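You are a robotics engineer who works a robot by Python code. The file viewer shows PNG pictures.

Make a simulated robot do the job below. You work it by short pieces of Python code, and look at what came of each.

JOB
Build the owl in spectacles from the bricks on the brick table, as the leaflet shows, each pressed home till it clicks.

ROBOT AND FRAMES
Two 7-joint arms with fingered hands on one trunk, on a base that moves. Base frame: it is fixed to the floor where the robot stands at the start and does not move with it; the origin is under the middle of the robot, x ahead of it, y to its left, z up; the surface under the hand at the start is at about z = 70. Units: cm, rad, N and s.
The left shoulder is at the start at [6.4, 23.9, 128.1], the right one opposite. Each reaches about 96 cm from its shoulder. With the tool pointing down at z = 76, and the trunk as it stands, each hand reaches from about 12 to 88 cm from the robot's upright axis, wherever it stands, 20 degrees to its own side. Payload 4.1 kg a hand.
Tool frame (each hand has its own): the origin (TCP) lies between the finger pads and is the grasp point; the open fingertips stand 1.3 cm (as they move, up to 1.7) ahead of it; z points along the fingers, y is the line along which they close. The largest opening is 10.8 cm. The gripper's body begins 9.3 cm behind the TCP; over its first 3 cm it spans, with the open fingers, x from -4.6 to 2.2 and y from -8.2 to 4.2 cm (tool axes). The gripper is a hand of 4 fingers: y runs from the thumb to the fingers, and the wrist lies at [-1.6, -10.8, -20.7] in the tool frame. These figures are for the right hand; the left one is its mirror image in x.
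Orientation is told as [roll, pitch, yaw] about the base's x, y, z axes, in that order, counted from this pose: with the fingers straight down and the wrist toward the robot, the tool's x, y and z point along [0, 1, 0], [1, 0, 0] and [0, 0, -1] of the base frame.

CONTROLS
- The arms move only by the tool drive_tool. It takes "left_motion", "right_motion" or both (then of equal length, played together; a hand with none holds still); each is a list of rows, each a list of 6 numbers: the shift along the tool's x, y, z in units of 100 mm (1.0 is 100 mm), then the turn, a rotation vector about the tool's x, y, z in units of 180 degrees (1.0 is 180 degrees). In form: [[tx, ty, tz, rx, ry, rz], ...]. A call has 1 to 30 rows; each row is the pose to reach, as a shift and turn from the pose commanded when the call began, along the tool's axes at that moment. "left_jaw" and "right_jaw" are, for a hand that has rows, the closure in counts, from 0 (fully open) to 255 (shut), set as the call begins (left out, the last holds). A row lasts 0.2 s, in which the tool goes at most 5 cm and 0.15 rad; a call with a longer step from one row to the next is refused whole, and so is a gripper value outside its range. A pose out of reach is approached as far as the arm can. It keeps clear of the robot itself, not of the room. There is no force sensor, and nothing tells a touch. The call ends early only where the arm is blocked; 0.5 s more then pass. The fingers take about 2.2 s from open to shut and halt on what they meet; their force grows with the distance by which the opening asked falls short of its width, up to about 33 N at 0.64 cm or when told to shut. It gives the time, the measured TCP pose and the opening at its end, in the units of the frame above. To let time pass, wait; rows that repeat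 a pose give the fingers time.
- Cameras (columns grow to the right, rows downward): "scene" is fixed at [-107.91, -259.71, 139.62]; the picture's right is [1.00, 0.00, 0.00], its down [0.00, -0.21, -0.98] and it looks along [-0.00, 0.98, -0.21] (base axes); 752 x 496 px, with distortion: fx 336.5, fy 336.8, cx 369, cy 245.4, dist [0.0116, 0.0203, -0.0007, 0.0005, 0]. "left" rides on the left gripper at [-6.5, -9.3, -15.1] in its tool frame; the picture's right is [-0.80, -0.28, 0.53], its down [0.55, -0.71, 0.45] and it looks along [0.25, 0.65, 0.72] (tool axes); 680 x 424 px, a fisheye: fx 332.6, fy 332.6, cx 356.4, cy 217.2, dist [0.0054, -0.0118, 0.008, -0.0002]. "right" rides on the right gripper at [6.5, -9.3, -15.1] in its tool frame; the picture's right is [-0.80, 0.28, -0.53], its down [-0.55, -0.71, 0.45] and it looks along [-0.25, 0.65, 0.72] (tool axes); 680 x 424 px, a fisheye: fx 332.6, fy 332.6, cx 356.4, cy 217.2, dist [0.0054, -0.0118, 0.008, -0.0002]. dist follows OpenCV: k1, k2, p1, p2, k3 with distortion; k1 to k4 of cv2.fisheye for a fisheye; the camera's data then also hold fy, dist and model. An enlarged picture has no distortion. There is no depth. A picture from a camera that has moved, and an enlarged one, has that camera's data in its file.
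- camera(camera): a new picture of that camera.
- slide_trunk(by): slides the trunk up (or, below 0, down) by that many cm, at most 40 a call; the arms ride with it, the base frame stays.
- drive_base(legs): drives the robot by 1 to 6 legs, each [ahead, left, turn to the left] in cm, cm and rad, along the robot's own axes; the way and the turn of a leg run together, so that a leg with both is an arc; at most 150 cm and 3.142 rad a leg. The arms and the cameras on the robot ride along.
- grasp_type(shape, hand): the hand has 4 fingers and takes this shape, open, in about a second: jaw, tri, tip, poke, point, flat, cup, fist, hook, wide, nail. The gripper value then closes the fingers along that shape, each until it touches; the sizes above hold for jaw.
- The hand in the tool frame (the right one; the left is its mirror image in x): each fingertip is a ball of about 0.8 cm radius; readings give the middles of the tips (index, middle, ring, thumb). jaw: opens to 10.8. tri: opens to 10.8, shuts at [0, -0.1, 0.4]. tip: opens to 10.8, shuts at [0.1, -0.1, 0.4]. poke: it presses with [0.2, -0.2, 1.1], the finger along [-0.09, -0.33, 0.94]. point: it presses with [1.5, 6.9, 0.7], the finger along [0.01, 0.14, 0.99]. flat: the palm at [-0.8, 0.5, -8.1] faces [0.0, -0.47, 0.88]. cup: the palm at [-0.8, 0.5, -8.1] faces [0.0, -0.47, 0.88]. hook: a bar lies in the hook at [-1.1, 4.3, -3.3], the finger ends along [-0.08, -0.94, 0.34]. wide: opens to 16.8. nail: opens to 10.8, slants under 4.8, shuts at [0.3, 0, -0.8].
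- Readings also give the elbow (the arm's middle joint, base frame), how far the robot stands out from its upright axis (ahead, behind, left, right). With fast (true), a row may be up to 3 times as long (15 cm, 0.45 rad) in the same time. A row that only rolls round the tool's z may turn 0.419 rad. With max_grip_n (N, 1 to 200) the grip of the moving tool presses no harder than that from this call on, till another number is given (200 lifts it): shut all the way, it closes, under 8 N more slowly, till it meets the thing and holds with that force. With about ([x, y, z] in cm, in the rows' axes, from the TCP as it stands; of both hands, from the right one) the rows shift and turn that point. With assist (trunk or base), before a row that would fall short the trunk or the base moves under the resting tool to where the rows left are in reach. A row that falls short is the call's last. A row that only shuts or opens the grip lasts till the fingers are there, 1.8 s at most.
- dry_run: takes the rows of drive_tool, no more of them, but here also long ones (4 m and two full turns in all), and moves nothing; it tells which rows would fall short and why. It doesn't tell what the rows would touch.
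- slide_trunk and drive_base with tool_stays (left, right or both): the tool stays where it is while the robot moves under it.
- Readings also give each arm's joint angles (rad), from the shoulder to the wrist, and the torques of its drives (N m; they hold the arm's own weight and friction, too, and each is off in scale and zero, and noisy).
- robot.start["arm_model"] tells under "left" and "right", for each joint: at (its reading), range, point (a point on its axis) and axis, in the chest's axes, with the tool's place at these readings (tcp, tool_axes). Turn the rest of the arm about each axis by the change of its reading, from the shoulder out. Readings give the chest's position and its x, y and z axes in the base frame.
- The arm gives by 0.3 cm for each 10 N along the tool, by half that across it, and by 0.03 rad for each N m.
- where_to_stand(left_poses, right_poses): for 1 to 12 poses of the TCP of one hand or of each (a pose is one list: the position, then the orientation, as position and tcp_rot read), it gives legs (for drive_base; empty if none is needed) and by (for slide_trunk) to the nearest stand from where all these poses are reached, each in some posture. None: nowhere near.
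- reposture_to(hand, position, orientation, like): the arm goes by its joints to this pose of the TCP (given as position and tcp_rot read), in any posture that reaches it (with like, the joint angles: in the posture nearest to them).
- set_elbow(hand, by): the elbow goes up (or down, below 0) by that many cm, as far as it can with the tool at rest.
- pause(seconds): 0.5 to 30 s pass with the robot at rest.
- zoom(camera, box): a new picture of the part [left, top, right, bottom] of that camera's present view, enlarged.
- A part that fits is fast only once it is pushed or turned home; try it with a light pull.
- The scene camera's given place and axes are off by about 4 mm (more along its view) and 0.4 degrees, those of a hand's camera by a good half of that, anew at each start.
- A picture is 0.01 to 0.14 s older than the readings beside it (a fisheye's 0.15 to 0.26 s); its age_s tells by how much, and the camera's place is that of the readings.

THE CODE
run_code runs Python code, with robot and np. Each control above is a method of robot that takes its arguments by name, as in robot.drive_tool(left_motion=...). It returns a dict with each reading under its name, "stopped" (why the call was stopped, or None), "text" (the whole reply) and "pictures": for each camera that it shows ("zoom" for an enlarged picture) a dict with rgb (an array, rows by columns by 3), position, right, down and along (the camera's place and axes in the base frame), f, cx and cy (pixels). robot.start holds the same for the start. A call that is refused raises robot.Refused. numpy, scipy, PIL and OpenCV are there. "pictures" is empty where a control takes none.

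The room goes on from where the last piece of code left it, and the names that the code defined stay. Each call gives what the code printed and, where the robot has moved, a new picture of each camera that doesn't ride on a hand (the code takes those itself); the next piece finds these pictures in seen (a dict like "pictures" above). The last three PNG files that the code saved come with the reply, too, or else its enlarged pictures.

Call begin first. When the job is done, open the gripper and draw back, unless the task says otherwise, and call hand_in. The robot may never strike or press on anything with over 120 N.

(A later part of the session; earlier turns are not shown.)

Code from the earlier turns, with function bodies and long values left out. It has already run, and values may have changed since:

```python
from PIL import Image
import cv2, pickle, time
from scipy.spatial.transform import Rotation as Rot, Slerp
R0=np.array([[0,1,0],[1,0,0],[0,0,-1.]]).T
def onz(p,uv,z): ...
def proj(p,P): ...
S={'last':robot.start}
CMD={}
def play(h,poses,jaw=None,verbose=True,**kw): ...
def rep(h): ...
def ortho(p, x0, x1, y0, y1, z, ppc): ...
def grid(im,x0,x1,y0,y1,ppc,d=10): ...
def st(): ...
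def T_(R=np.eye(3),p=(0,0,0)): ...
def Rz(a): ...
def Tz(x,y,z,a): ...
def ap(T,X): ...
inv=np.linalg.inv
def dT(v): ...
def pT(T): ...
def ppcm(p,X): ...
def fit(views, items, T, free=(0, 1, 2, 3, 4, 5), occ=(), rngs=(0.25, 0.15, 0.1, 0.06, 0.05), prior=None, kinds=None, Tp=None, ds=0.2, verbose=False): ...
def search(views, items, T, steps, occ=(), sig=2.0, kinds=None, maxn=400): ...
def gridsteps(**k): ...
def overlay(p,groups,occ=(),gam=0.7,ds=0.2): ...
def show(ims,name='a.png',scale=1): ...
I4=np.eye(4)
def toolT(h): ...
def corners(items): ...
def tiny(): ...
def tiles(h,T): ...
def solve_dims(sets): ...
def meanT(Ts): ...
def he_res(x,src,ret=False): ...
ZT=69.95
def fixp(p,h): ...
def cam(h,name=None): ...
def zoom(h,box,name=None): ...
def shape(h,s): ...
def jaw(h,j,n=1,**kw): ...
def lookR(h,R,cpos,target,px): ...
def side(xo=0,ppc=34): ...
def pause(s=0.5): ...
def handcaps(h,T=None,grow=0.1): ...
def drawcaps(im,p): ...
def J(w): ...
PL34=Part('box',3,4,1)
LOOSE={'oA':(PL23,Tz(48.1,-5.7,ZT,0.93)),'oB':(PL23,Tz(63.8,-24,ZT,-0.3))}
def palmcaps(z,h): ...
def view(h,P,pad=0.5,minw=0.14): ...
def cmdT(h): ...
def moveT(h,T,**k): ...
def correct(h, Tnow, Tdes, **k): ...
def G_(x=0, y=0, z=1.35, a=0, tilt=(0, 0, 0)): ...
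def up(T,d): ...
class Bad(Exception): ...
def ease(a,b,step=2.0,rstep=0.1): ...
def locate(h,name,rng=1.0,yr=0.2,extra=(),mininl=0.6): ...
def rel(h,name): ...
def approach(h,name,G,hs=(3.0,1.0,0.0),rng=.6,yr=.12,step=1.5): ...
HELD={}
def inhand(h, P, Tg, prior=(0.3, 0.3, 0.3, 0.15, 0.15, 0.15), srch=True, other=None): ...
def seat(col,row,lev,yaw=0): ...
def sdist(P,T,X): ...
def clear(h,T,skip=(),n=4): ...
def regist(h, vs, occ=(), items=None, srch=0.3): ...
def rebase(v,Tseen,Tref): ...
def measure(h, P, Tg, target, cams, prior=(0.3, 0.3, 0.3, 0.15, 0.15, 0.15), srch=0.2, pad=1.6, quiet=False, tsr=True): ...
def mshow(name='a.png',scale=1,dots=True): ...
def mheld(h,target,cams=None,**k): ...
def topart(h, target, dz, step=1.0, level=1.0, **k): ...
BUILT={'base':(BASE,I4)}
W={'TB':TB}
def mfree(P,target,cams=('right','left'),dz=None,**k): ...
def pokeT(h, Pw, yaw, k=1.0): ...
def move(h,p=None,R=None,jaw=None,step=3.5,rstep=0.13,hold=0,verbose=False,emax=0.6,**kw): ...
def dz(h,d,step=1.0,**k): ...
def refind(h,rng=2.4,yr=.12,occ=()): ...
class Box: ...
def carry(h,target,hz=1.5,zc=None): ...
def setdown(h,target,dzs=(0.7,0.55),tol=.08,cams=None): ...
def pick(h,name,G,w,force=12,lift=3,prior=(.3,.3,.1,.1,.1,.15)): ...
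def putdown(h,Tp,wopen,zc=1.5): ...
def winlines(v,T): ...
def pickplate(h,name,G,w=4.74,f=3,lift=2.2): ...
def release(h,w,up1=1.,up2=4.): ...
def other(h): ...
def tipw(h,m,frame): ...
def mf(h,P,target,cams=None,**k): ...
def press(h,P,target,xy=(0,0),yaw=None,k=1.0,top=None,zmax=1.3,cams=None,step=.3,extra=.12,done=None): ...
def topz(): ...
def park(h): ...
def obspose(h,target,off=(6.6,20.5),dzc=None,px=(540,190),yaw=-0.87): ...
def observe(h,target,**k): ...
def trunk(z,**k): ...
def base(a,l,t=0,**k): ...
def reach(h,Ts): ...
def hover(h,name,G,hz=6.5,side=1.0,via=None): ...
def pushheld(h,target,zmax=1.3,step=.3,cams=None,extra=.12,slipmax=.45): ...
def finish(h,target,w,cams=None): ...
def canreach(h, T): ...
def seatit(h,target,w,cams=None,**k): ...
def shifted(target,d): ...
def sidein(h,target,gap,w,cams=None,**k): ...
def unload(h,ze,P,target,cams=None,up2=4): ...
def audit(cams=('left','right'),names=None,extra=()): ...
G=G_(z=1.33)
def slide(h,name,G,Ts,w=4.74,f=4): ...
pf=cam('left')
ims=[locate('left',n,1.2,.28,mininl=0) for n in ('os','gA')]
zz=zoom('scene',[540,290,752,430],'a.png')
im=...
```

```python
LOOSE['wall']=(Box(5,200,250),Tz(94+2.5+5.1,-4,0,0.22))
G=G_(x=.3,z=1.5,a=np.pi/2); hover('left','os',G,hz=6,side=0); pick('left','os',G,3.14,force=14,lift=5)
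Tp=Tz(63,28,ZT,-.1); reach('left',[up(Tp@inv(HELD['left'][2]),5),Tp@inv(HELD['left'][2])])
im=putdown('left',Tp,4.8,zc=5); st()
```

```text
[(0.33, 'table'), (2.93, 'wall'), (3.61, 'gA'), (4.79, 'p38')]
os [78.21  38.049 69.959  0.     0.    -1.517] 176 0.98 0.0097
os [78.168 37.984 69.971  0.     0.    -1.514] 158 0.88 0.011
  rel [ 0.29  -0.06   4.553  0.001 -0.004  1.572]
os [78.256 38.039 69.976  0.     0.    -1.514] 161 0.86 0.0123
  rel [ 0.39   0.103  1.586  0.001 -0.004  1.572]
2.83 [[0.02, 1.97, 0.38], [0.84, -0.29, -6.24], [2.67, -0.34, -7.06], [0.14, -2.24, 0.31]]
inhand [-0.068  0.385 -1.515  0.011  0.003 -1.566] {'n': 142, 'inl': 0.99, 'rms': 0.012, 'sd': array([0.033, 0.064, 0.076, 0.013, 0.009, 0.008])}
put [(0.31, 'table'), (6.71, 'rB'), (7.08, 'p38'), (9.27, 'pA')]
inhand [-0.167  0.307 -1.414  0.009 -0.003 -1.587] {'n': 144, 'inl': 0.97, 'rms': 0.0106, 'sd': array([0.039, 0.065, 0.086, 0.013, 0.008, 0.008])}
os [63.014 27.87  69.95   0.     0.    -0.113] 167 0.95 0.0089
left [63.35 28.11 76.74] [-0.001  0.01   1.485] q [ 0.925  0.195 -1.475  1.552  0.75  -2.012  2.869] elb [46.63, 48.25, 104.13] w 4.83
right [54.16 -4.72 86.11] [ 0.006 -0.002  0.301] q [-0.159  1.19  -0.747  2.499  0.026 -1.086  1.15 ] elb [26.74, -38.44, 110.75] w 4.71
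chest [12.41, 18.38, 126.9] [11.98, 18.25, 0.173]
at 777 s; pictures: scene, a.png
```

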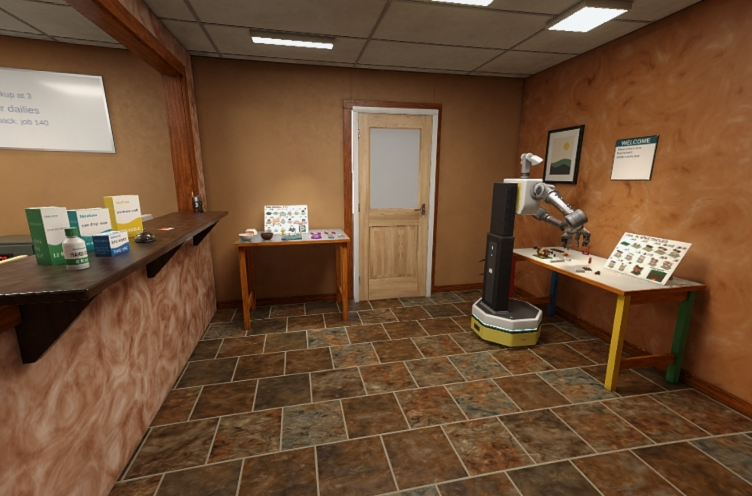

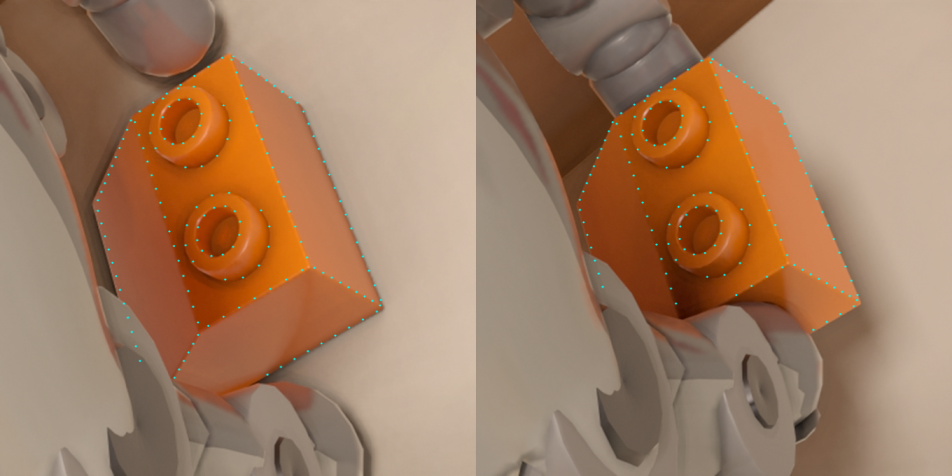

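```python
jaw('left',J(6.2)); G=G_(z=3.3,a=-np.pi/2); trunk(123,tool_stays='both')
move('left',[66,34,82],[0,0,-.3]); hover('left','gA',G,hz=6,side=0,via=82); st(); print(clear('left',up(LOOSE['gA'][1]@G,3)))
pick('left','gA',G,4.74,force=12,lift=4)
im=putdown('left',Tz(68,17,ZT,.425),6.2,zc=4); st()
```

```text
trunk None
left [82.05 31.23 79.31] [-0.004  0.001 -1.149] q [ 1.531  0.387 -2.396  1.068  0.471  0.445  1.272] elb [54.11, 51.95, 121.33] w 6.0
right [54.19 -4.71 86.1 ] [ 0.006 -0.002  0.301] q [ 1.286  1.499 -2.454  2.52  -0.382 -0.979  2.086] elb [45.43, -35.49, 128.41] w 4.71
chest [12.59, 18.45, 122.86] [11.98, 18.25, 0.173]
[(1.66, 'gA'), (1.97, 'wall'), (5.12, 'table'), (12.76, 'p38')]
[(1.97, 'wall'), (2.12, 'table'), (11.77, 'p38'), (16.17, 'os')]
gA [81.989 31.18  69.974  0.     0.     0.428] 219 0.93 0.0102
gA [81.87  31.067 69.975  0.     0.     0.428] 219 0.99 0.0103
  rel [ 0.101  0.029  6.179  0.     0.001 -1.57 ]
gA [81.977 31.076 69.994  0.     0.     0.428] 217 0.95 0.0108
  rel [-0.045  0.069  3.395  0.001  0.001 -1.568]
4.19 [[-0.02, 2.74, 0.41], [0.93, -0.27, -6.36], [2.83, -0.41, -7.14], [0.3, -3.1, 0.29]]
inhand [-0.187  0.01  -3.367  0.001 -0.     1.562] {'n': 192, 'inl': 0.98, 'rms': 0.0077, 'sd': array([0.023, 0.04 , 0.055, 0.007, 0.005, 0.004])}
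put [(2.16, 'table'), (5.76, 'os'), (7.13, 'gB'), (12.46, 'wA')]
inhand [-0.239 -0.008 -3.327  0.002 -0.001  1.562] {'n': 192, 'inl': 1.0, 'rms': 0.0073, 'sd': array([0.025, 0.041, 0.062, 0.006, 0.005, 0.004])}
gA [68.144 17.123 69.974  0.     0.     0.418] 219 1.0 0.0087
left [68.14 16.89 78.78] [ 0.001  0.    -1.137] q [ 1.517  0.391 -2.149  1.606  0.276 -0.159  1.398] elb [54.21, 51.54, 121.64] w 6.31
right [54.18 -4.71 86.1 ] [ 0.006 -0.002  0.301] q [ 1.288  1.499 -2.454  2.522 -0.38  -0.979  2.086] elb [45.6, -35.52, 128.32] w 4.71
chest [12.56, 18.41, 122.82] [11.98, 18.25, 0.173]
at 811 s; pictures: scene, a.png
```

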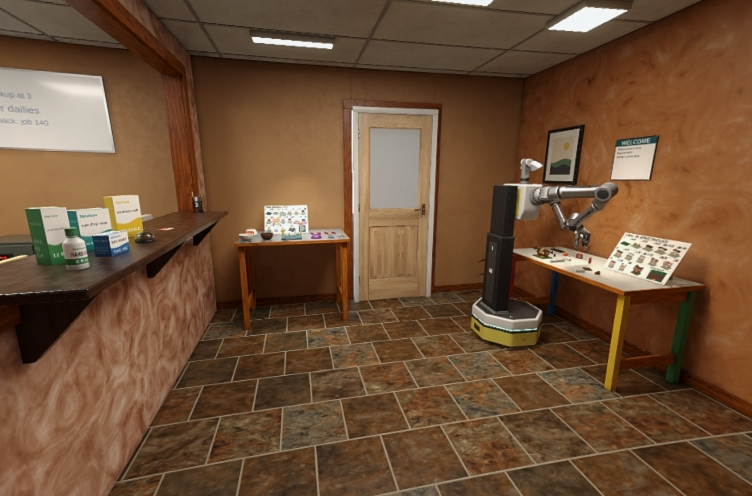

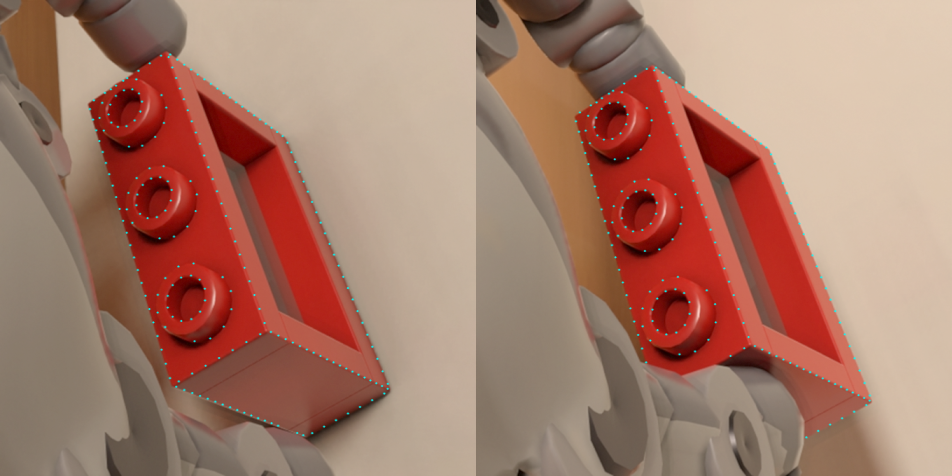

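```python
move('left',[62,40,84],[0,0,0.2]); trunk(132); base(-7,-4); st()
shape('left','nail'); jaw('left',J(5.5),max_grip_n=5)
G=G_(z=.35); hover('left','pA',G,hz=6); im=locate('left','pA',.6,.12); print(clear('left',LOOSE['pA'][1]@G_(z=.1),skip=['pA']))
locate('left','p38',.4,.08,mininl=0)
pickplate('left','pA',G,f=5,lift=2.3)
```

```text
trunk None
base None [5.77, 13.33, 0.176]
left [55.83 34.93 93.49] [-0.002  0.006  0.199] q [ 1.321  0.885 -1.99   2.246  0.314 -1.264  2.126] elb [38.67, 63.92, 130.34] w 6.31
right [48.05 -9.94 95.34] [ 0.006 -0.002  0.301] q [ 1.288  1.496 -2.456  2.517 -0.382 -0.976  2.089] elb [39.32, -40.89, 137.57] w 4.71
chest [6.29, 13.15, 132.29] [5.77, 13.33, 0.176]
pA [53.725 40.953 69.979  0.     0.     0.394] 436 0.97 0.0088
[(-0.22, 'table'), (3.87, 'p38'), (5.52, 'rB'), (8.08, 's1')]
p38 [65.531 45.554 69.973  0.     0.     0.265] 613 0.92 0.0132
pA [53.725 40.952 69.979  0.     0.     0.394] 436 0.97 0.0085
pA [53.759 41.01  69.97   0.     0.     0.394] 354 0.92 0.0082
  rel [ 0.032 -0.027  2.404  0.002  0.     0.002]
pA [53.774 41.092 70.025  0.     0.     0.393] 327 0.89 0.0147
  rel [-0.091  0.028  1.162  0.002  0.001  0.002]
pA [53.739 41.062 69.997  0.     0.     0.393] 311 0.94 0.0102
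  rel [ 0.122 -0.044  0.517  0.003 -0.004  0.004]
pA [53.775 41.054 70.006  0.     0.     0.392] 281 0.91 0.0137
[ 0.08  -0.063  0.142  0.001  0.     0.004] [[-0.02, 2.83, -0.78], [0.91, -0.26, -5.75], [2.68, -0.54, -6.69], [0.08, -3.19, -0.83]]
4.26
4.02 [[-0.14, 2.68, -0.75], [0.95, -0.35, -5.98], [2.74, -0.52, -6.87], [0.1, -2.89, -0.84]]
inhand [-0.264  0.057 -0.277  0.229 -0.085 -0.05 ] {'n': 283, 'inl': 0.68, 'rms': 0.0144, 'sd': array([0.043, 0.011, 0.083, 0.017, 0.016, 0.005])}
at 834 s; pictures: scene, a.png
```

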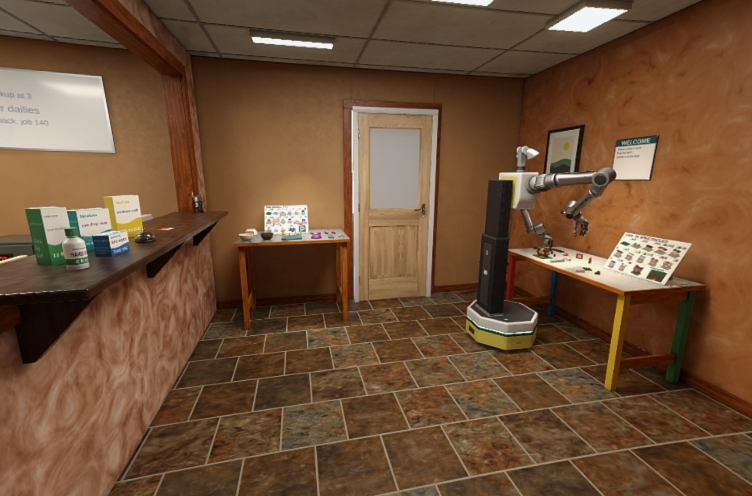

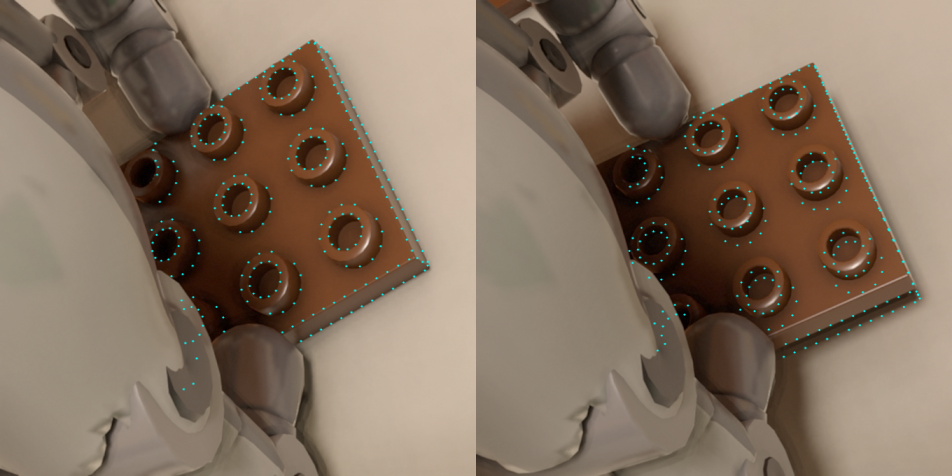

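```python
def inhand2(h,P,Tg,occ=()):
    z=view(h,corners([(P,toolT(h)@Tg)]),pad=.7); best=None
    for d in ((0,0),(0,.06),(0,-.06),(.06,0),(-.06,0)):
        T=z['tool']@Tg@dT(np.array([0,0,0,d[0],d[1],0]))
        T,s=search([z],[(P,I4)],T,gridsteps(x=(.15,.05),y=(.15,.05),z=(.2,.2),rz=(.04,.02)),maxn=150)
        T,info=fit([z],[(P,I4)],T,prior=(.3,.3,.3,.3,.3,.15),Tp=z['tool']@Tg,rngs=(.15,.1,.06,.05,.05))
        if best is None or info['inl']>best[1]['inl']: best=(T,info)
        if info['inl']>.88: break
    T,info=best; L=inv(z['tool'])@T; print('inhand',pT(T_(R0)@L),info['n'],info['inl']); return L,overlay(z,[[(P,T)]])
n,P,L=HELD['left']; L,im=inhand2('left',P,L); HELD['left']=(n,P,L)
Tnow=toolT('left')@L; print(pT(Tnow))
Tl=Tz(Tnow[0,3],Tnow[1,3],ZT+2.0,.3); moveT('left',Tl@inv(L),step=1,rstep=.06)
Tl=up(LOOSE['p38'][1],2.0); moveT('left',Tl@inv(L),step=1.5); pause(); print(S['last']['left_width'])
L,im2=inhand2('left',P,L); HELD['left']=(n,P,L); show([im,im2],scale=.7)
```

```text
inhand [-0.106  0.078 -0.444  0.198  0.002 -0.027] 288 0.94
[53.703 41.092 71.946  0.201  0.     0.369]
0.02
inhand [-0.034 -0.148 -0.415  0.173  0.144  0.028] 200 0.33
at 840 s; pictures: scene, a.png
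```

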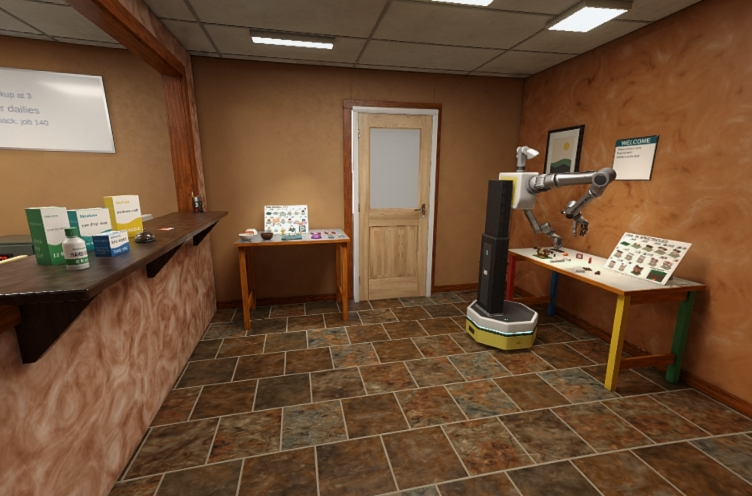

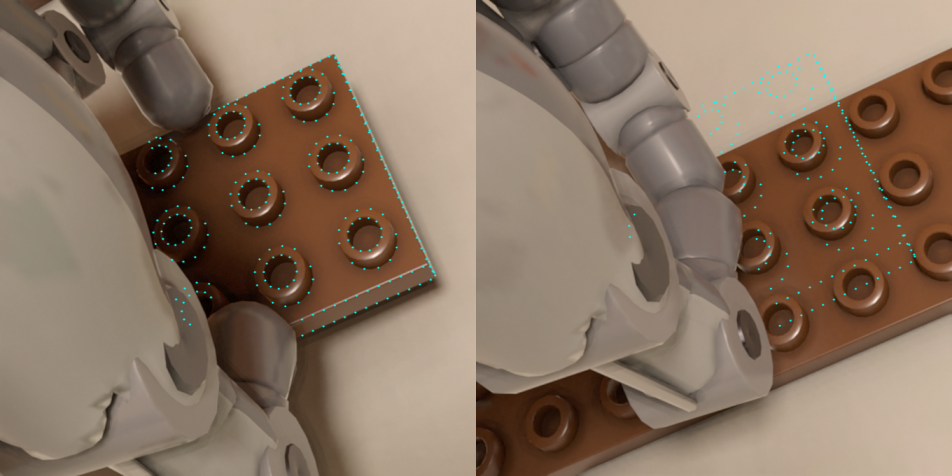

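```python
HELD.pop('left'); dz('left',6,2); move('left',[56,46,79],[0,0,.3]); pause()
pf=cam('left'); im,_=ortho(pf,48,72,32,56,70.6,26); grid(im,48,72,32,56,26,d=2).save('b.png')
```

```text
at 843 s; pictures: scene, b.png
```

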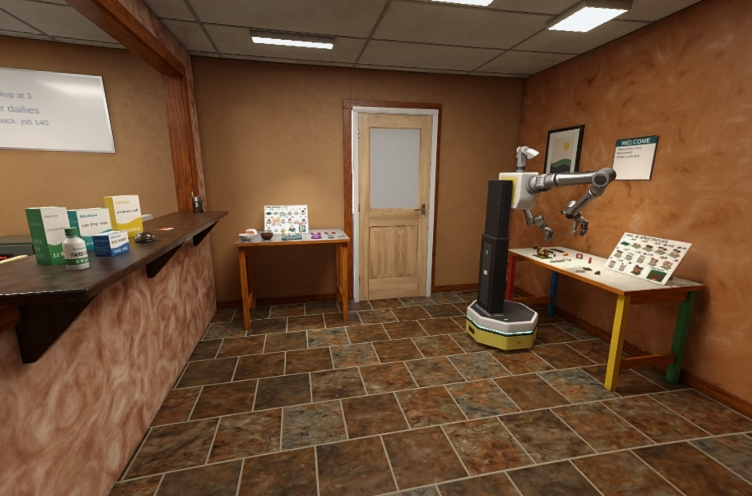

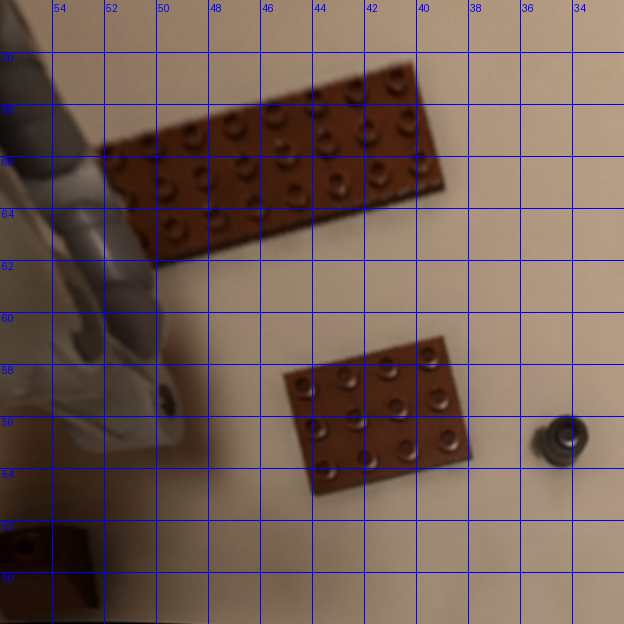

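```python
LOOSE['pA']=(PL34,Tz(56,41.5,ZT,.24))
shape('left','tri'); jaw('left',J(5.6),max_grip_n=200)
G=G_(z=1.27); hover('left','pA',G,hz=5); im=approach('left','pA',G,hs=(1.5,0))
Tg=inv(S['vleft']['tool'])@LOOSE['pA'][1]
print(jaw('left',J(4.9))); print(jaw('left',255,max_grip_n=1.5)); pause(); print(S['last']['left_width'],S['last']['left_fingertips'])
dz('left',1.2,.5); L=Tg
for i in range(3):
    print(S['last']['clock'],S['last']['left_width'],S['last']['left_fingertips'])
    if S['last']['left_width']<3: break
    L,im2=inhand2('left',PL34,L); pause(1.5)
show([view('left',corners([LOOSE['pA']]))['rgb']],scale=.6)
```

```text
pA [55.937 41.464 70.018  0.     0.     0.238] 429 0.98 0.0101
pA [55.959 41.431 70.01   0.     0.     0.235] 363 0.93 0.0094
  rel [-0.026 -0.024  2.778  0.004  0.001  0.005]
pA [55.912 41.432 69.95   0.     0.     0.237] 326 0.97 0.0076
  rel [ 0.025 -0.029  1.254 -0.002 -0.006 -0.004]
(3.95, array([[-0.92,  2.65,  0.28],
       [ 0.9 ,  2.62,  0.32],
       [ 2.71, -0.83, -6.47],
       [ 0.13, -2.06,  0.1 ]]))
(4.06, array([[-0.88,  2.83,  0.36],
       [ 0.88,  2.78,  0.41],
       [ 2.77, -0.68, -6.37],
       [ 0.11, -2.28,  0.24]]))
4.06 [[-0.88, 2.83, 0.36], [0.88, 2.78, 0.41], [2.67, -0.67, -6.24], [0.11, -2.28, 0.24]]
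854.2 3.01 [[-0.96, 2.27, 0.42], [0.9, 2.19, 0.4], [2.75, -0.76, -5.92], [0.11, -2.17, 0.31]]
inhand [-0.202 -0.134 -1.289  0.023 -0.042 -0.036] 258 0.35
856.7 0.0 [[-0.89, 0.41, 0.52], [0.92, 0.38, 0.41], [2.73, -0.77, -6.29], [-0.12, -0.79, 0.31]]
at 857 s; pictures: scene, a.png
```

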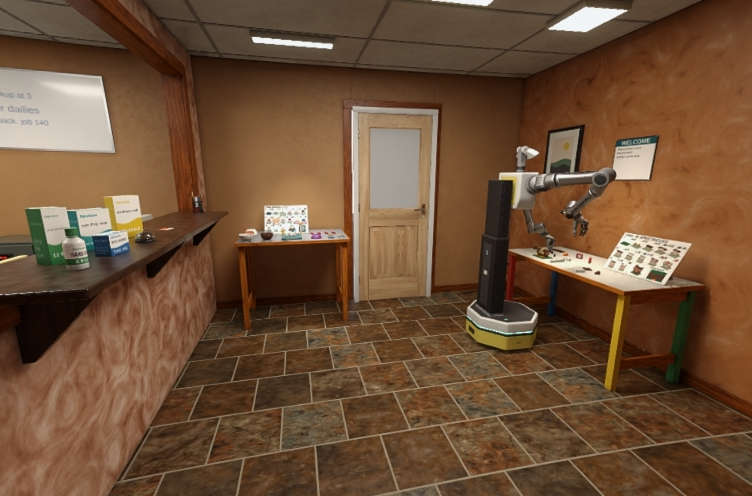

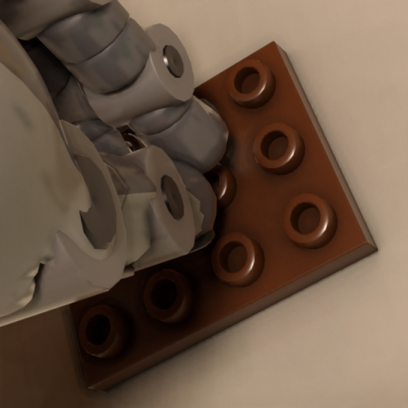

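```python
dz('left',3); jaw('left',J(5.4),max_grip_n=2); pause(1)
G=G_(z=1.33); im=approach('left','pA',G,hs=(1.5,0),rng=1.)
Tg=inv(S['vleft']['tool'])@LOOSE['pA'][1]
print(jaw('left',255,max_grip_n=2)); pause(); print(S['last']['left_width'],S['last']['left_fingertips'])
L,im1=inhand2('left',PL34,Tg)
dz('left',1.2,.5)
for i in range(3):
    print(S['last']['clock'],S['last']['left_width'],S['last']['left_fingertips'])
    if S['last']['left_width']<3.3: break
    L,im2=inhand2('left',PL34,L); pause(1.5)
show([im1,view('left',corners([LOOSE['pA']]))['rgb']],scale=.6)
```

```text
pA [55.778 41.421 69.981  0.     0.     0.205] 384 0.98 0.0099
pA [55.762 41.514 70.008  0.     0.     0.205] 360 0.94 0.0088
  rel [-0.022  0.029  2.858 -0.003  0.001 -0.003]
pA [55.706 41.545 70.016  0.     0.     0.205] 324 0.98 0.0098
  rel [-0.015 -0.019  1.436 -0.004  0.002 -0.003]
(4.27, array([[-0.87,  2.8 ,  0.44],
       [ 0.85,  2.71,  0.45],
       [ 2.67, -0.73, -6.13],
       [ 0.36, -3.06,  0.35]]))
4.2 [[-0.87, 2.8, 0.44], [0.85, 2.71, 0.45], [2.69, -0.73, -6.3], [0.36, -3.06, 0.35]]
inhand [-0.267  0.014 -1.375  0.005 -0.003  0.01 ] 299 0.97
866.3 2.78 [[-0.94, 2.05, 0.32], [0.87, 2.03, 0.38], [2.7, -0.8, -6.01], [0.11, -2.19, 0.24]]
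at 866 s; pictures: scene, a.png
```

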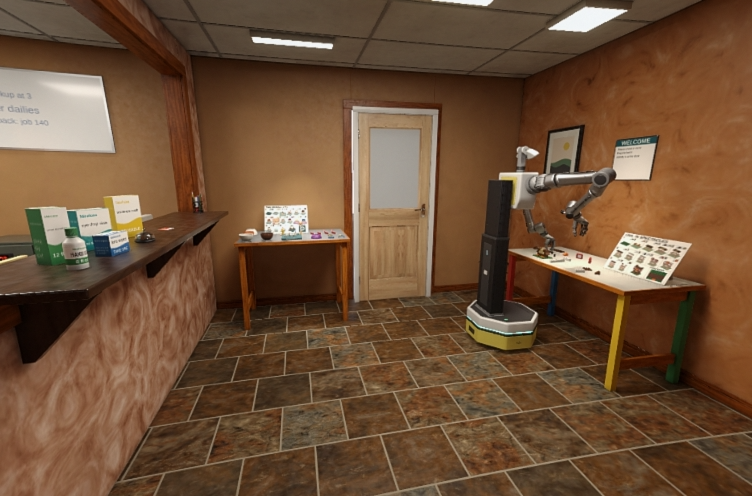

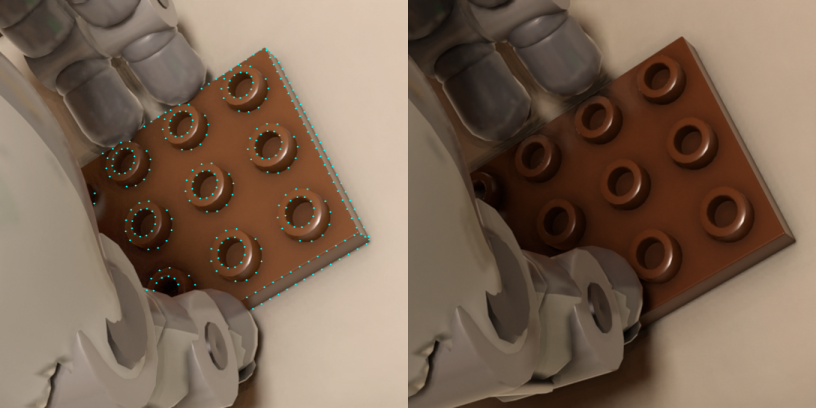

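```python
dz('left',3); jaw('left',J(5.8),max_grip_n=4); pause(1)
T38=LOOSE['p38'][1]; Tn=T38@Tz(0,-10.2,0,0); print(pT(Tn))
im=slide('left','pA',G_(z=1.3),[Tz(57,40.5,ZT,.22)@Tz(0,0,0,0),Tz(61,37.5,ZT,.26),Tn]) if False else None
# check the way first
for T in (Tz(60,38,ZT,.26),Tz(62,35,ZT,.26),Tn):
    X=ap(T,PL34.V); print(pT(T)[:2],[(k,round(float(sdist(LOOSE[k][0],LOOSE[k][1],np.array([a+(b-a)*s for a in X for b in X for s in (0,.25,.5)])).min()),2)) for k in ('p38','rB','os')],clear('left',T@G_(z=1.3),skip=['pA'],n=3))
tiny()
```

```text
[68.198 35.709 69.973  0.     0.     0.265]
[60. 38.] [('p38', 2.56), ('rB', 2.87), ('os', 5.39)] [(-0.04, 'table'), (0.36, 'p38'), (1.5, 'rB')]
[62. 35.] [('p38', 1.41), ('rB', 3.99), ('os', 2.03)] [(-0.04, 'table'), (1.09, 'p38'), (1.25, 'rB')]
[68.198 35.709] [('p38', 0.66), ('rB', 10.14), ('os', 3.41)] [(-0.02, 'table'), (2.28, 'p38'), (4.67, 'os')]
at 871 s; pictures: scene, t.png
```

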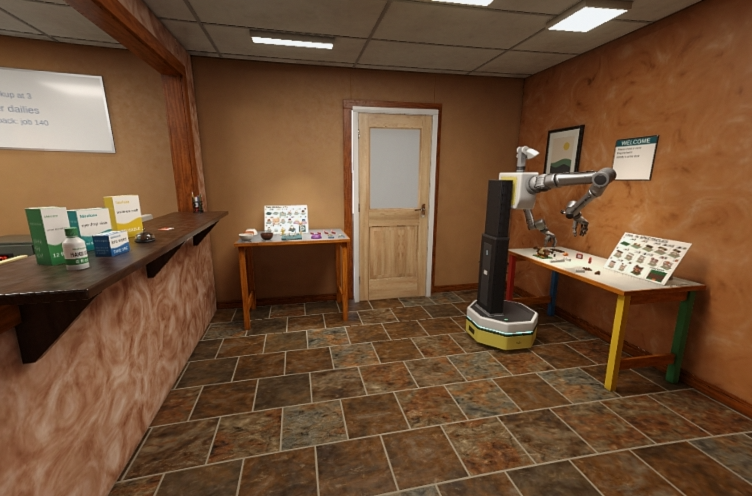

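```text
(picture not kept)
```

```python
def hop(h,name,Tdst,zsup,f2=3,w=4.74,clr=.9):
    # Tdst: plate pose on the support (z ignored); zsup: height of the support's stud tops over the table
    G=G_(z=.35); im=approach(h,name,G,hs=(2.0,0.7,0))
    z00=S['v'+h]['tool'][2,3]
    dz(h,-0.4,.3,jaw=J(w+.3),max_grip_n=5,emax=1); pause()
    im=locate(h,name,.3,.04); print(rel(h,name),S['last'][h+'_fingertips'])
    T0=LOOSE[name][1]; off=CMD[h][0]-S['v'+h]['tool'][:3,3]; p0,Ra=CMD[h]
    sg=1 if h=='right' else -1
    D=Tz(Tdst[0,3],Tdst[1,3],0,pT(Tdst)[5])@T_(Rot.from_rotvec([.1*sg,0,0]).as_matrix())@inv(Tz(T0[0,3],T0[1,3],0,pT(T0)[5]))
    Rb=D[:3,:3]@Ra; p1=np.r_[p0[:2]+Tdst[:2,3]-T0[:2,3],p0[2]]; H1=zsup+.45+.3+clr
    n=max(3,int(np.ceil(max(np.linalg.norm(p1-p0)/2.2,np.linalg.norm(Rot.from_matrix(Ra.T@Rb).as_rotvec())/.09))))
    ps=[(p0+[0,0,H1*s],Ra) for s in (.2,.5,.8,1)]
    for i in range(1,n+1):
        s=i/n; s=.5*s+.5*(3*s*s-2*s**3); ps.append((p0+(p1-p0)*s+[0,0,H1],Ra@Rot.from_rotvec(Rot.from_matrix(Ra.T@Rb).as_rotvec()*s).as_matrix()))
    ps+=[(p1+[0,0,H1-clr*.6],Rb),(p1+[0,0,H1-clr],Rb)]
    print(jaw(h,255,max_grip_n=5)[0])
    r=play(h,ps,jaw=255,max_grip_n=f2); print(r[h+'_fingertips'])
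    v=view(h,corners([(LOOSE[name][0],up(Tdst,zsup))]),pad=1)
    return im,v
shape('left','nail'); jaw('left',J(5.5),max_grip_n=5); pause()
Td=T38@Tz(0,-1.6,0,0)
im,v=hop('left','pA',Td,1.04); show([im,v['rgb']],scale=.7)
```

```text
pA [55.371 41.503 70.     0.     0.     0.214] 395 0.99 0.0097
pA [55.499 41.409 70.002  0.     0.     0.213] 361 0.91 0.0089
  rel [-0.063 -0.013  2.372  0.004 -0.006 -0.003]
pA [55.524 41.574 69.995  0.     0.     0.214] 328 0.97 0.0084
  rel [-0.041 -0.02   1.116 -0.003 -0.003 -0.003]
pA [55.527 41.43  70.025  0.     0.     0.212] 316 0.91 0.0112
  rel [ 0.075 -0.017  0.54   0.001  0.003  0.003]
pA [55.624 41.393 70.019  0.     0.     0.212] 285 0.93 0.0125
[ 0.031  0.048  0.127 -0.     0.001  0.008] [[0.02, 2.91, -0.78], [1.06, -0.42, -5.79], [2.62, -0.61, -6.64], [0.08, -3.02, -0.91]]
4.3
left t 882.8 pos [65.86 43.91 71.75] rpy [-0.098  0.008  0.267] w 3.94 err [-0.03  -0.174 -0.052] [ 0.001  0.001 -0.002]
[[-0.05, 2.74, -0.83], [0.94, -0.26, -5.89], [2.67, -0.58, -6.57], [0.09, -2.78, -0.85]]
at 883 s; pictures: scene, a.png
```

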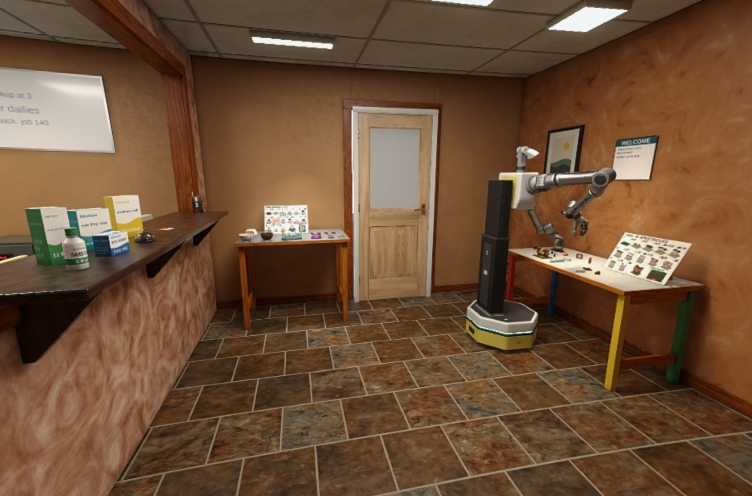

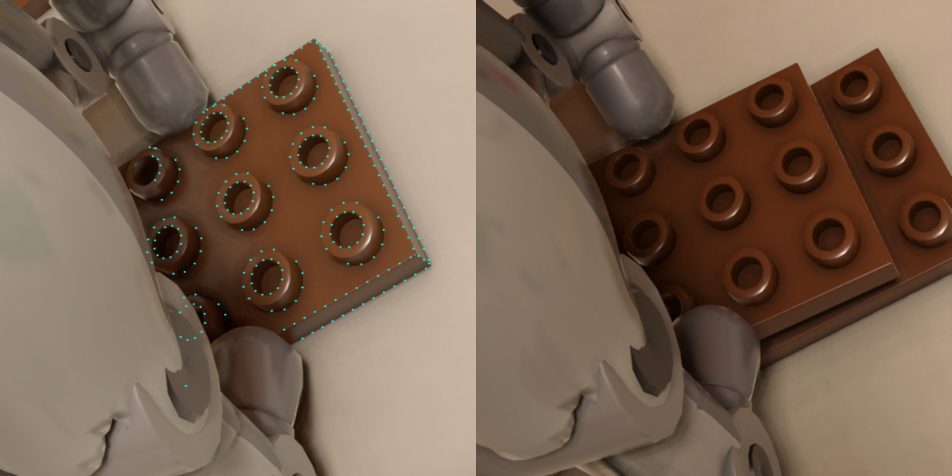

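```python
dz('left',-.35,.3); jaw('left',J(5.4),max_grip_n=5); dz('left',5,1.5); shape('left','tri'); jaw('left',J(5.9),max_grip_n=200)
move('left',R=[0,0,.265]); pause(1)
ELEV={}
_locate=locate
def locate(h,name,rng=1.0,yr=0.2,extra=(),mininl=0.6):
    if name not in ELEV: return _locate(h,name,rng,yr,extra,mininl)
    P,T0=LOOSE[name]; z=view(h,corners([(P,T0)]),pad=rng+.3); vs=[z]+list(extra); zs,ts=ELEV[name]
    T,s=search(vs,[(P,I4)],T0,gridsteps(x=(rng,.1),y=(rng,.1),rz=(yr,.04)),maxn=200)
    T,info=fit(vs,[(P,I4)],T,prior=[9,9,zs,ts,ts,1],Tp=T0,rngs=(.15,.1,.06,.05,.05))
    print(name,pT(T),info['n'],info['inl'],info['rms']); im=overlay(z,[[(P,T)]])
    if info['inl']<mininl: show([im],'bad.png'); raise Bad('fit')
    LOOSE[name]=(P,T); return im
LOOSE['pA']=(PL34,up(Td,1.04)); ELEV['pA']=(.3,.05)
im=locate('left','pA',.6,.08); print(pT(inv(T38)@LOOSE['pA'][1])); show([im],scale=.7)
```

```text
pA [65.841 44.011 71.047  0.003 -0.001  0.248] 406 0.96 0.0092
[-0.104 -1.571  1.074  0.003 -0.001 -0.016]
at 891 s; pictures: scene, a.png
```

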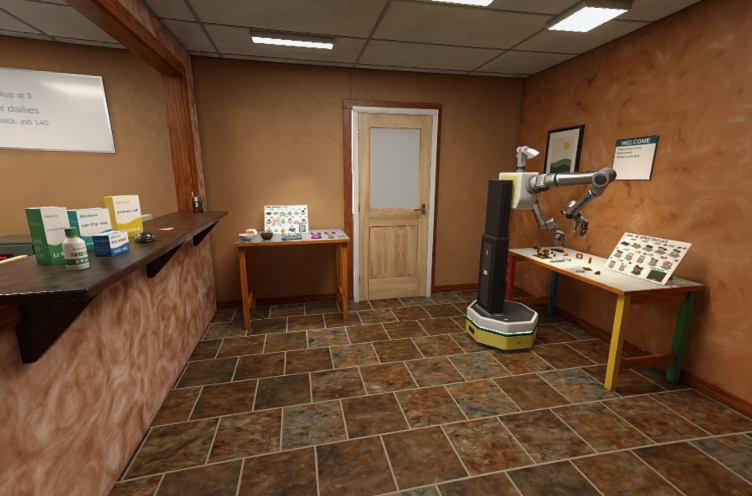

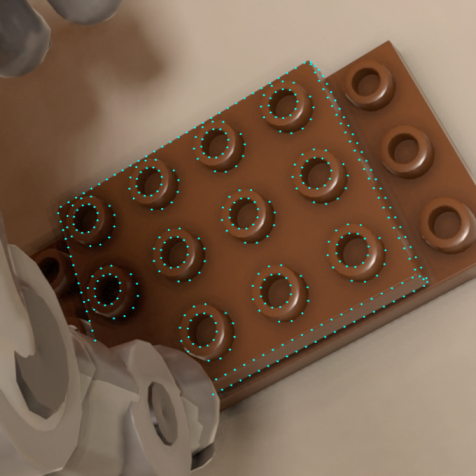

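```python
ELEV['pA']=(.06,.01)
G=G_(z=.66); pick('left','pA',G,4.74,force=10,lift=2,prior=(.3,.3,.15,.15,.15,.15))
pause(2); print(S['last']['left_width']); L,im=inhand2('left',PL34,HELD['left'][2]); HELD['left']=('pA',PL34,L); ELEV.pop('pA')
```

```text
[(0.53, 'table'), (0.55, 'p38'), (9.47, 'rB'), (12.37, 's1')]
pA [65.839 44.01  71.049  0.003 -0.001  0.249] 405 0.97 0.0092
pA [65.872 43.921 71.067  0.002 -0.001  0.25 ] 398 0.94 0.0086
  rel [-0.012  0.008  3.684  0.003  0.003 -0.003]
pA [65.883 43.948 71.075  0.003 -0.002  0.248] 324 0.95 0.0081
  rel [ 0.037 -0.005  0.674 -0.006 -0.001 -0.002]
4.2 [[-0.94, 2.74, 0.39], [0.88, 2.86, 0.45], [2.71, -0.44, -7.12], [0.24, -3.08, 0.25]]
inhand [-0.165 -0.011 -0.659  0.001  0.009  0.007] {'n': 291, 'inl': 0.96, 'rms': 0.0094, 'sd': array([0.039, 0.02 , 0.054, 0.01 , 0.009, 0.004])}
4.21
inhand [-0.185 -0.017 -0.643  0.004  0.011  0.004] 292 0.95
at 900 s; pictures: scene, a.png
```

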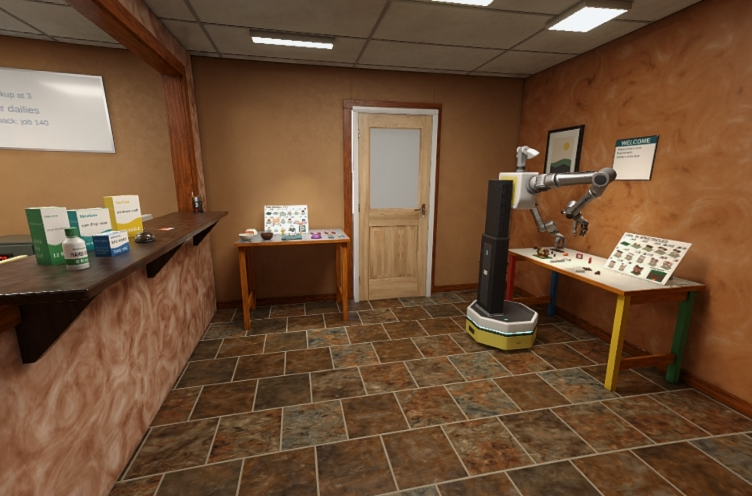

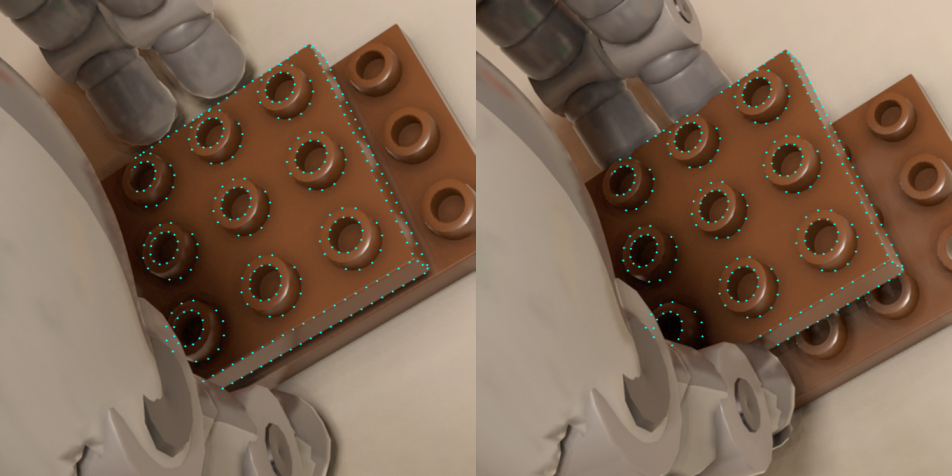

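```python
tg=seat(5.5,2,11)
carry('left',tg,hz=1.5,zc=82); observe('right',tg); pause(); st()
E=mheld('left',tg); E=setdown('left',tg,dzs=(.6,))
dz('left',0.15-E[2,3],.2,emax=1); pause(); E=mheld('left',tg,quiet=True); mshow(scale=.7)
```

```text
place [40.258 19.284 77.635 -0.004 -0.011  0.172] [(0.0, 'M:bB'), (0.33, 'M:t22'), (1.47, 'M:t24'), (1.48, 'M:s2')]
obs [52.949 14.634 76.664] [ 0.463 -0.118  1.259] [(3.33, 'wA'), (5.1, 'table'), (5.39, 'w18')]
left [40.15 19.27 78.9 ] [-0.004 -0.012  0.169] q [ 1.005  0.328 -2.173  2.096  0.103 -1.691  2.428] elb [40.58, 48.43, 111.53] w 4.13
right [52.88 14.66 76.69] [ 0.463 -0.117  1.262] q [ 0.871  0.775 -1.808  1.461 -0.199  0.318  1.585] elb [48.65, -24.68, 114.6] w 4.71
chest [6.39, 13.18, 132.03] [5.79, 13.35, 0.176]
   left model [40.394 22.326 70.001  0.18 ] 1161 0.87   right model [40.455 22.478 69.955  0.178] 1557 0.84
  part-seat [-0.14   0.194  1.226  0.007 -0.007 -0.021] 767 0.9 sd [0.006 0.007 0.007]
  part-seat [-0.031  0.002  0.635  0.003 -0.001 -0.001] 776 0.94 sd [0.006 0.006 0.007]
  part-seat [-0.005  0.001  0.331  0.013 -0.01   0.002] 762 0.94 sd [0.006 0.006 0.007]
at 917 s; pictures: scene, a.png
```

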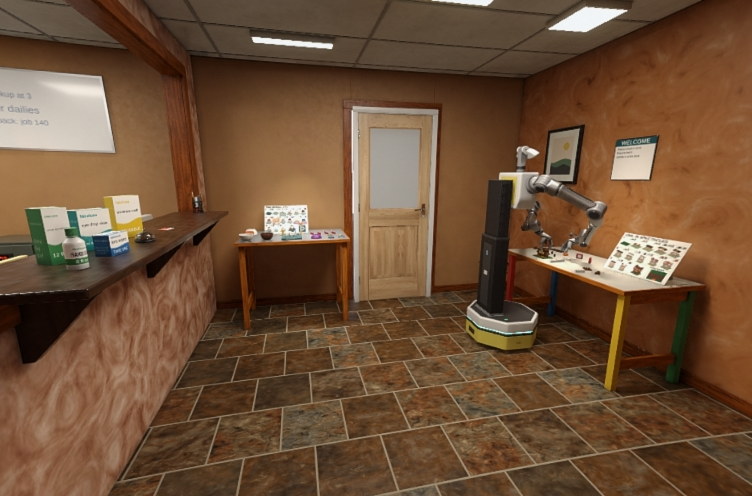

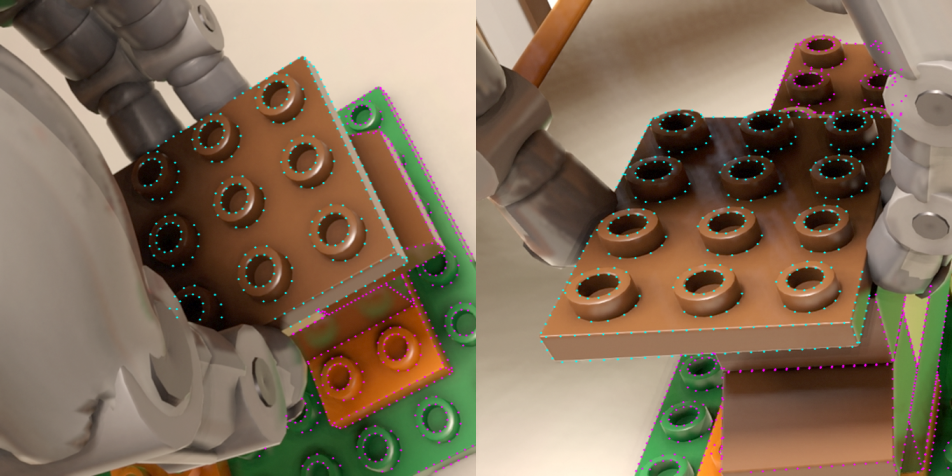

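```python
def press3(h,P,target,xy=(0,0),yaw=None,top=None,zmax=1.3,cams=None,step=.3,extra=.15,done=.045,shp='tri',give0=0):
    yaw=pT(W['TB'])[5] if yaw is None else yaw; top=P.H if top is None else top
    if S['last'][h+'_shape']!=shp: shape(h,shp)
    if S['last'][h+'_width']>.1: jaw(h,255,max_grip_n=200); pause(1)
    R=Rz(yaw)@R0
    def Tp(): return T_(R,ap(W['last']['Tref']@target@W['last']['E'],[xy[0],xy[1],top])+[0,0,1.3])
    print('clear',clear(h,up(Tp(),-.4)))
    z0=max(CMD[h][0][2],Tp()[2,3]+2.5); move(h,np.r_[Tp()[:2,3],z0],R,step=2); moveT(h,up(Tp(),.8),step=1.2); pause()
    E=mf(h,P,target,cams,quiet=True); z00=W['last']['tool'][2,3]-CMD[h][0][2]
    correct(h,W['last']['tool'],up(Tp(),-.15-give0),step=.3,emax=2); pause(); ok=False
    for i in range(9):
        E=mf(h,P,target,cams,quiet=True,tsr=False); m=W['last']; ze=m['tool'][2,3]-CMD[h][0][2]-z00
        zz=ap(E,[xy[0],xy[1],0])[2]; f=np.array(S['last'][h+'_fingertips'])
        print('     tcp',(inv(m['Tref']@target)@m['tool'])[:3,3],'give %.2f'%ze,'base',pT(W['TB'])[[0,1,5]],'tips',f[0,1:],f[3,1:])
        if zz<done: ok=True; break
        if ze>zmax or np.abs(pT(E)[3:5]).max()>.15: break
        dz(h,-min(step,max(.15,zz+.05)),.3,emax=2.5); pause()
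    if ok and extra: dz(h,-extra,.2,emax=2.5); pause(); ze+=extra
    return ok,ze
release('left',5.9); E=mf('left',PL34,tg)
ok,ze=press3('left',PL34,tg,xy=(.8,.8)); print(ok,ze)
E=unload('left',ze,PL34,tg); mshow('c.png',.6)
```

```text
left model [40.471 22.362 70.022  0.175] 1201 0.85   right model [40.571 22.436 69.984  0.174] 1939 0.88
  part-seat [-0.001 -0.001  0.325  0.011 -0.007  0.001] 953 0.97 sd [0.004 0.006 0.006]
clear [(0.09, 'M:bB'), (1.11, 'M:t22'), (2.01, 'M:s2'), (2.05, 'M:t24')]
  part-seat [-0.007  0.004  0.314  0.01  -0.007  0.002] 813 0.92 sd [0.005 0.006 0.008]
Traceback (most recent call last):
  File "code93", line 22, in <module>
    ok,ze=press3('left',PL34,tg,xy=(.8,.8)); print(ok,ze)
          ~~~~~~^^^^^^^^^^^^^^^^^^^^^^^^^^^
  File "code93", line 13, in press3
    E=mf(h,P,target,cams,quiet=True,tsr=False); m=W['last']; ze=m['tool'][2,3]-CMD[h][0][2]-z00
  File "code57", line 9, in mf
    return measure(h,P,Tg,target,cams or (h,other(h)),**k)
Bad: model fit
at 933 s; pictures: scene, bad.png
```

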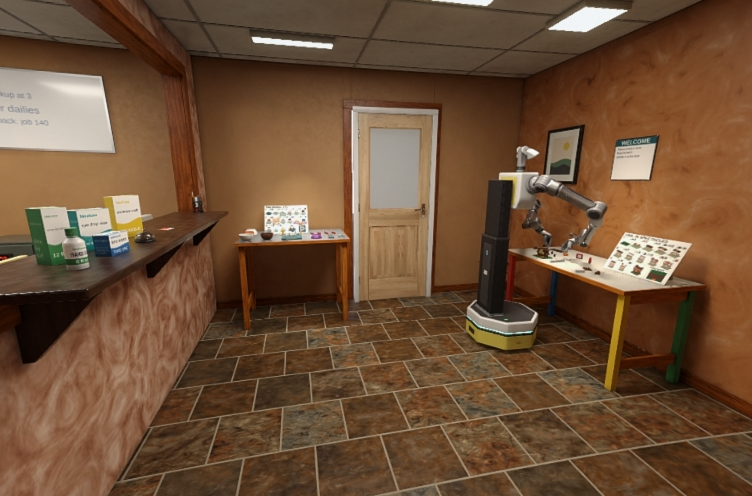

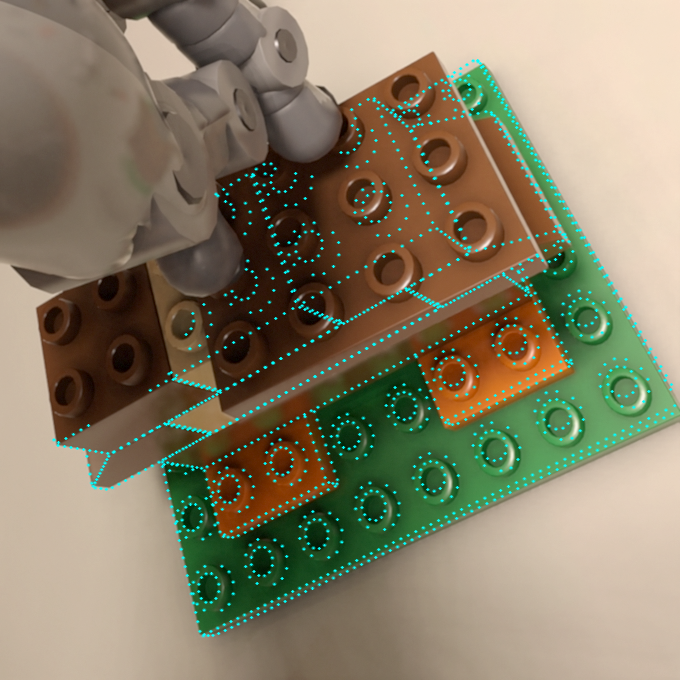

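```python
rep('left'); print(S['last']['left_fingertips'])
v=view('right',corners([(P,W['TB']@L) for P,L in BUILT.values()]+[(PL34,up(W['TB']@tg,3))]),pad=1)
show([overlay(v,[[(P,W['TB']@L) for P,L in BUILT.values()]+[(PL34,W['TB']@tg)]]),zoom('scene',[530,232,570,262])['rgb']],scale=.8)
```

```text
left t 932.7 pos [41.   19.82 79.44] rpy [-0.003 -0.005  0.169] w 0.03 err [ 0.044 -0.201  0.116] [ 0.001 -0.005 -0.002]
[[-1.34, 0.51, 0.54], [1.12, -1.23, -0.48], [2.72, -0.47, -7.06], [-0.48, 1.16, -0.4]]
at 935 s; pictures: a.png
```

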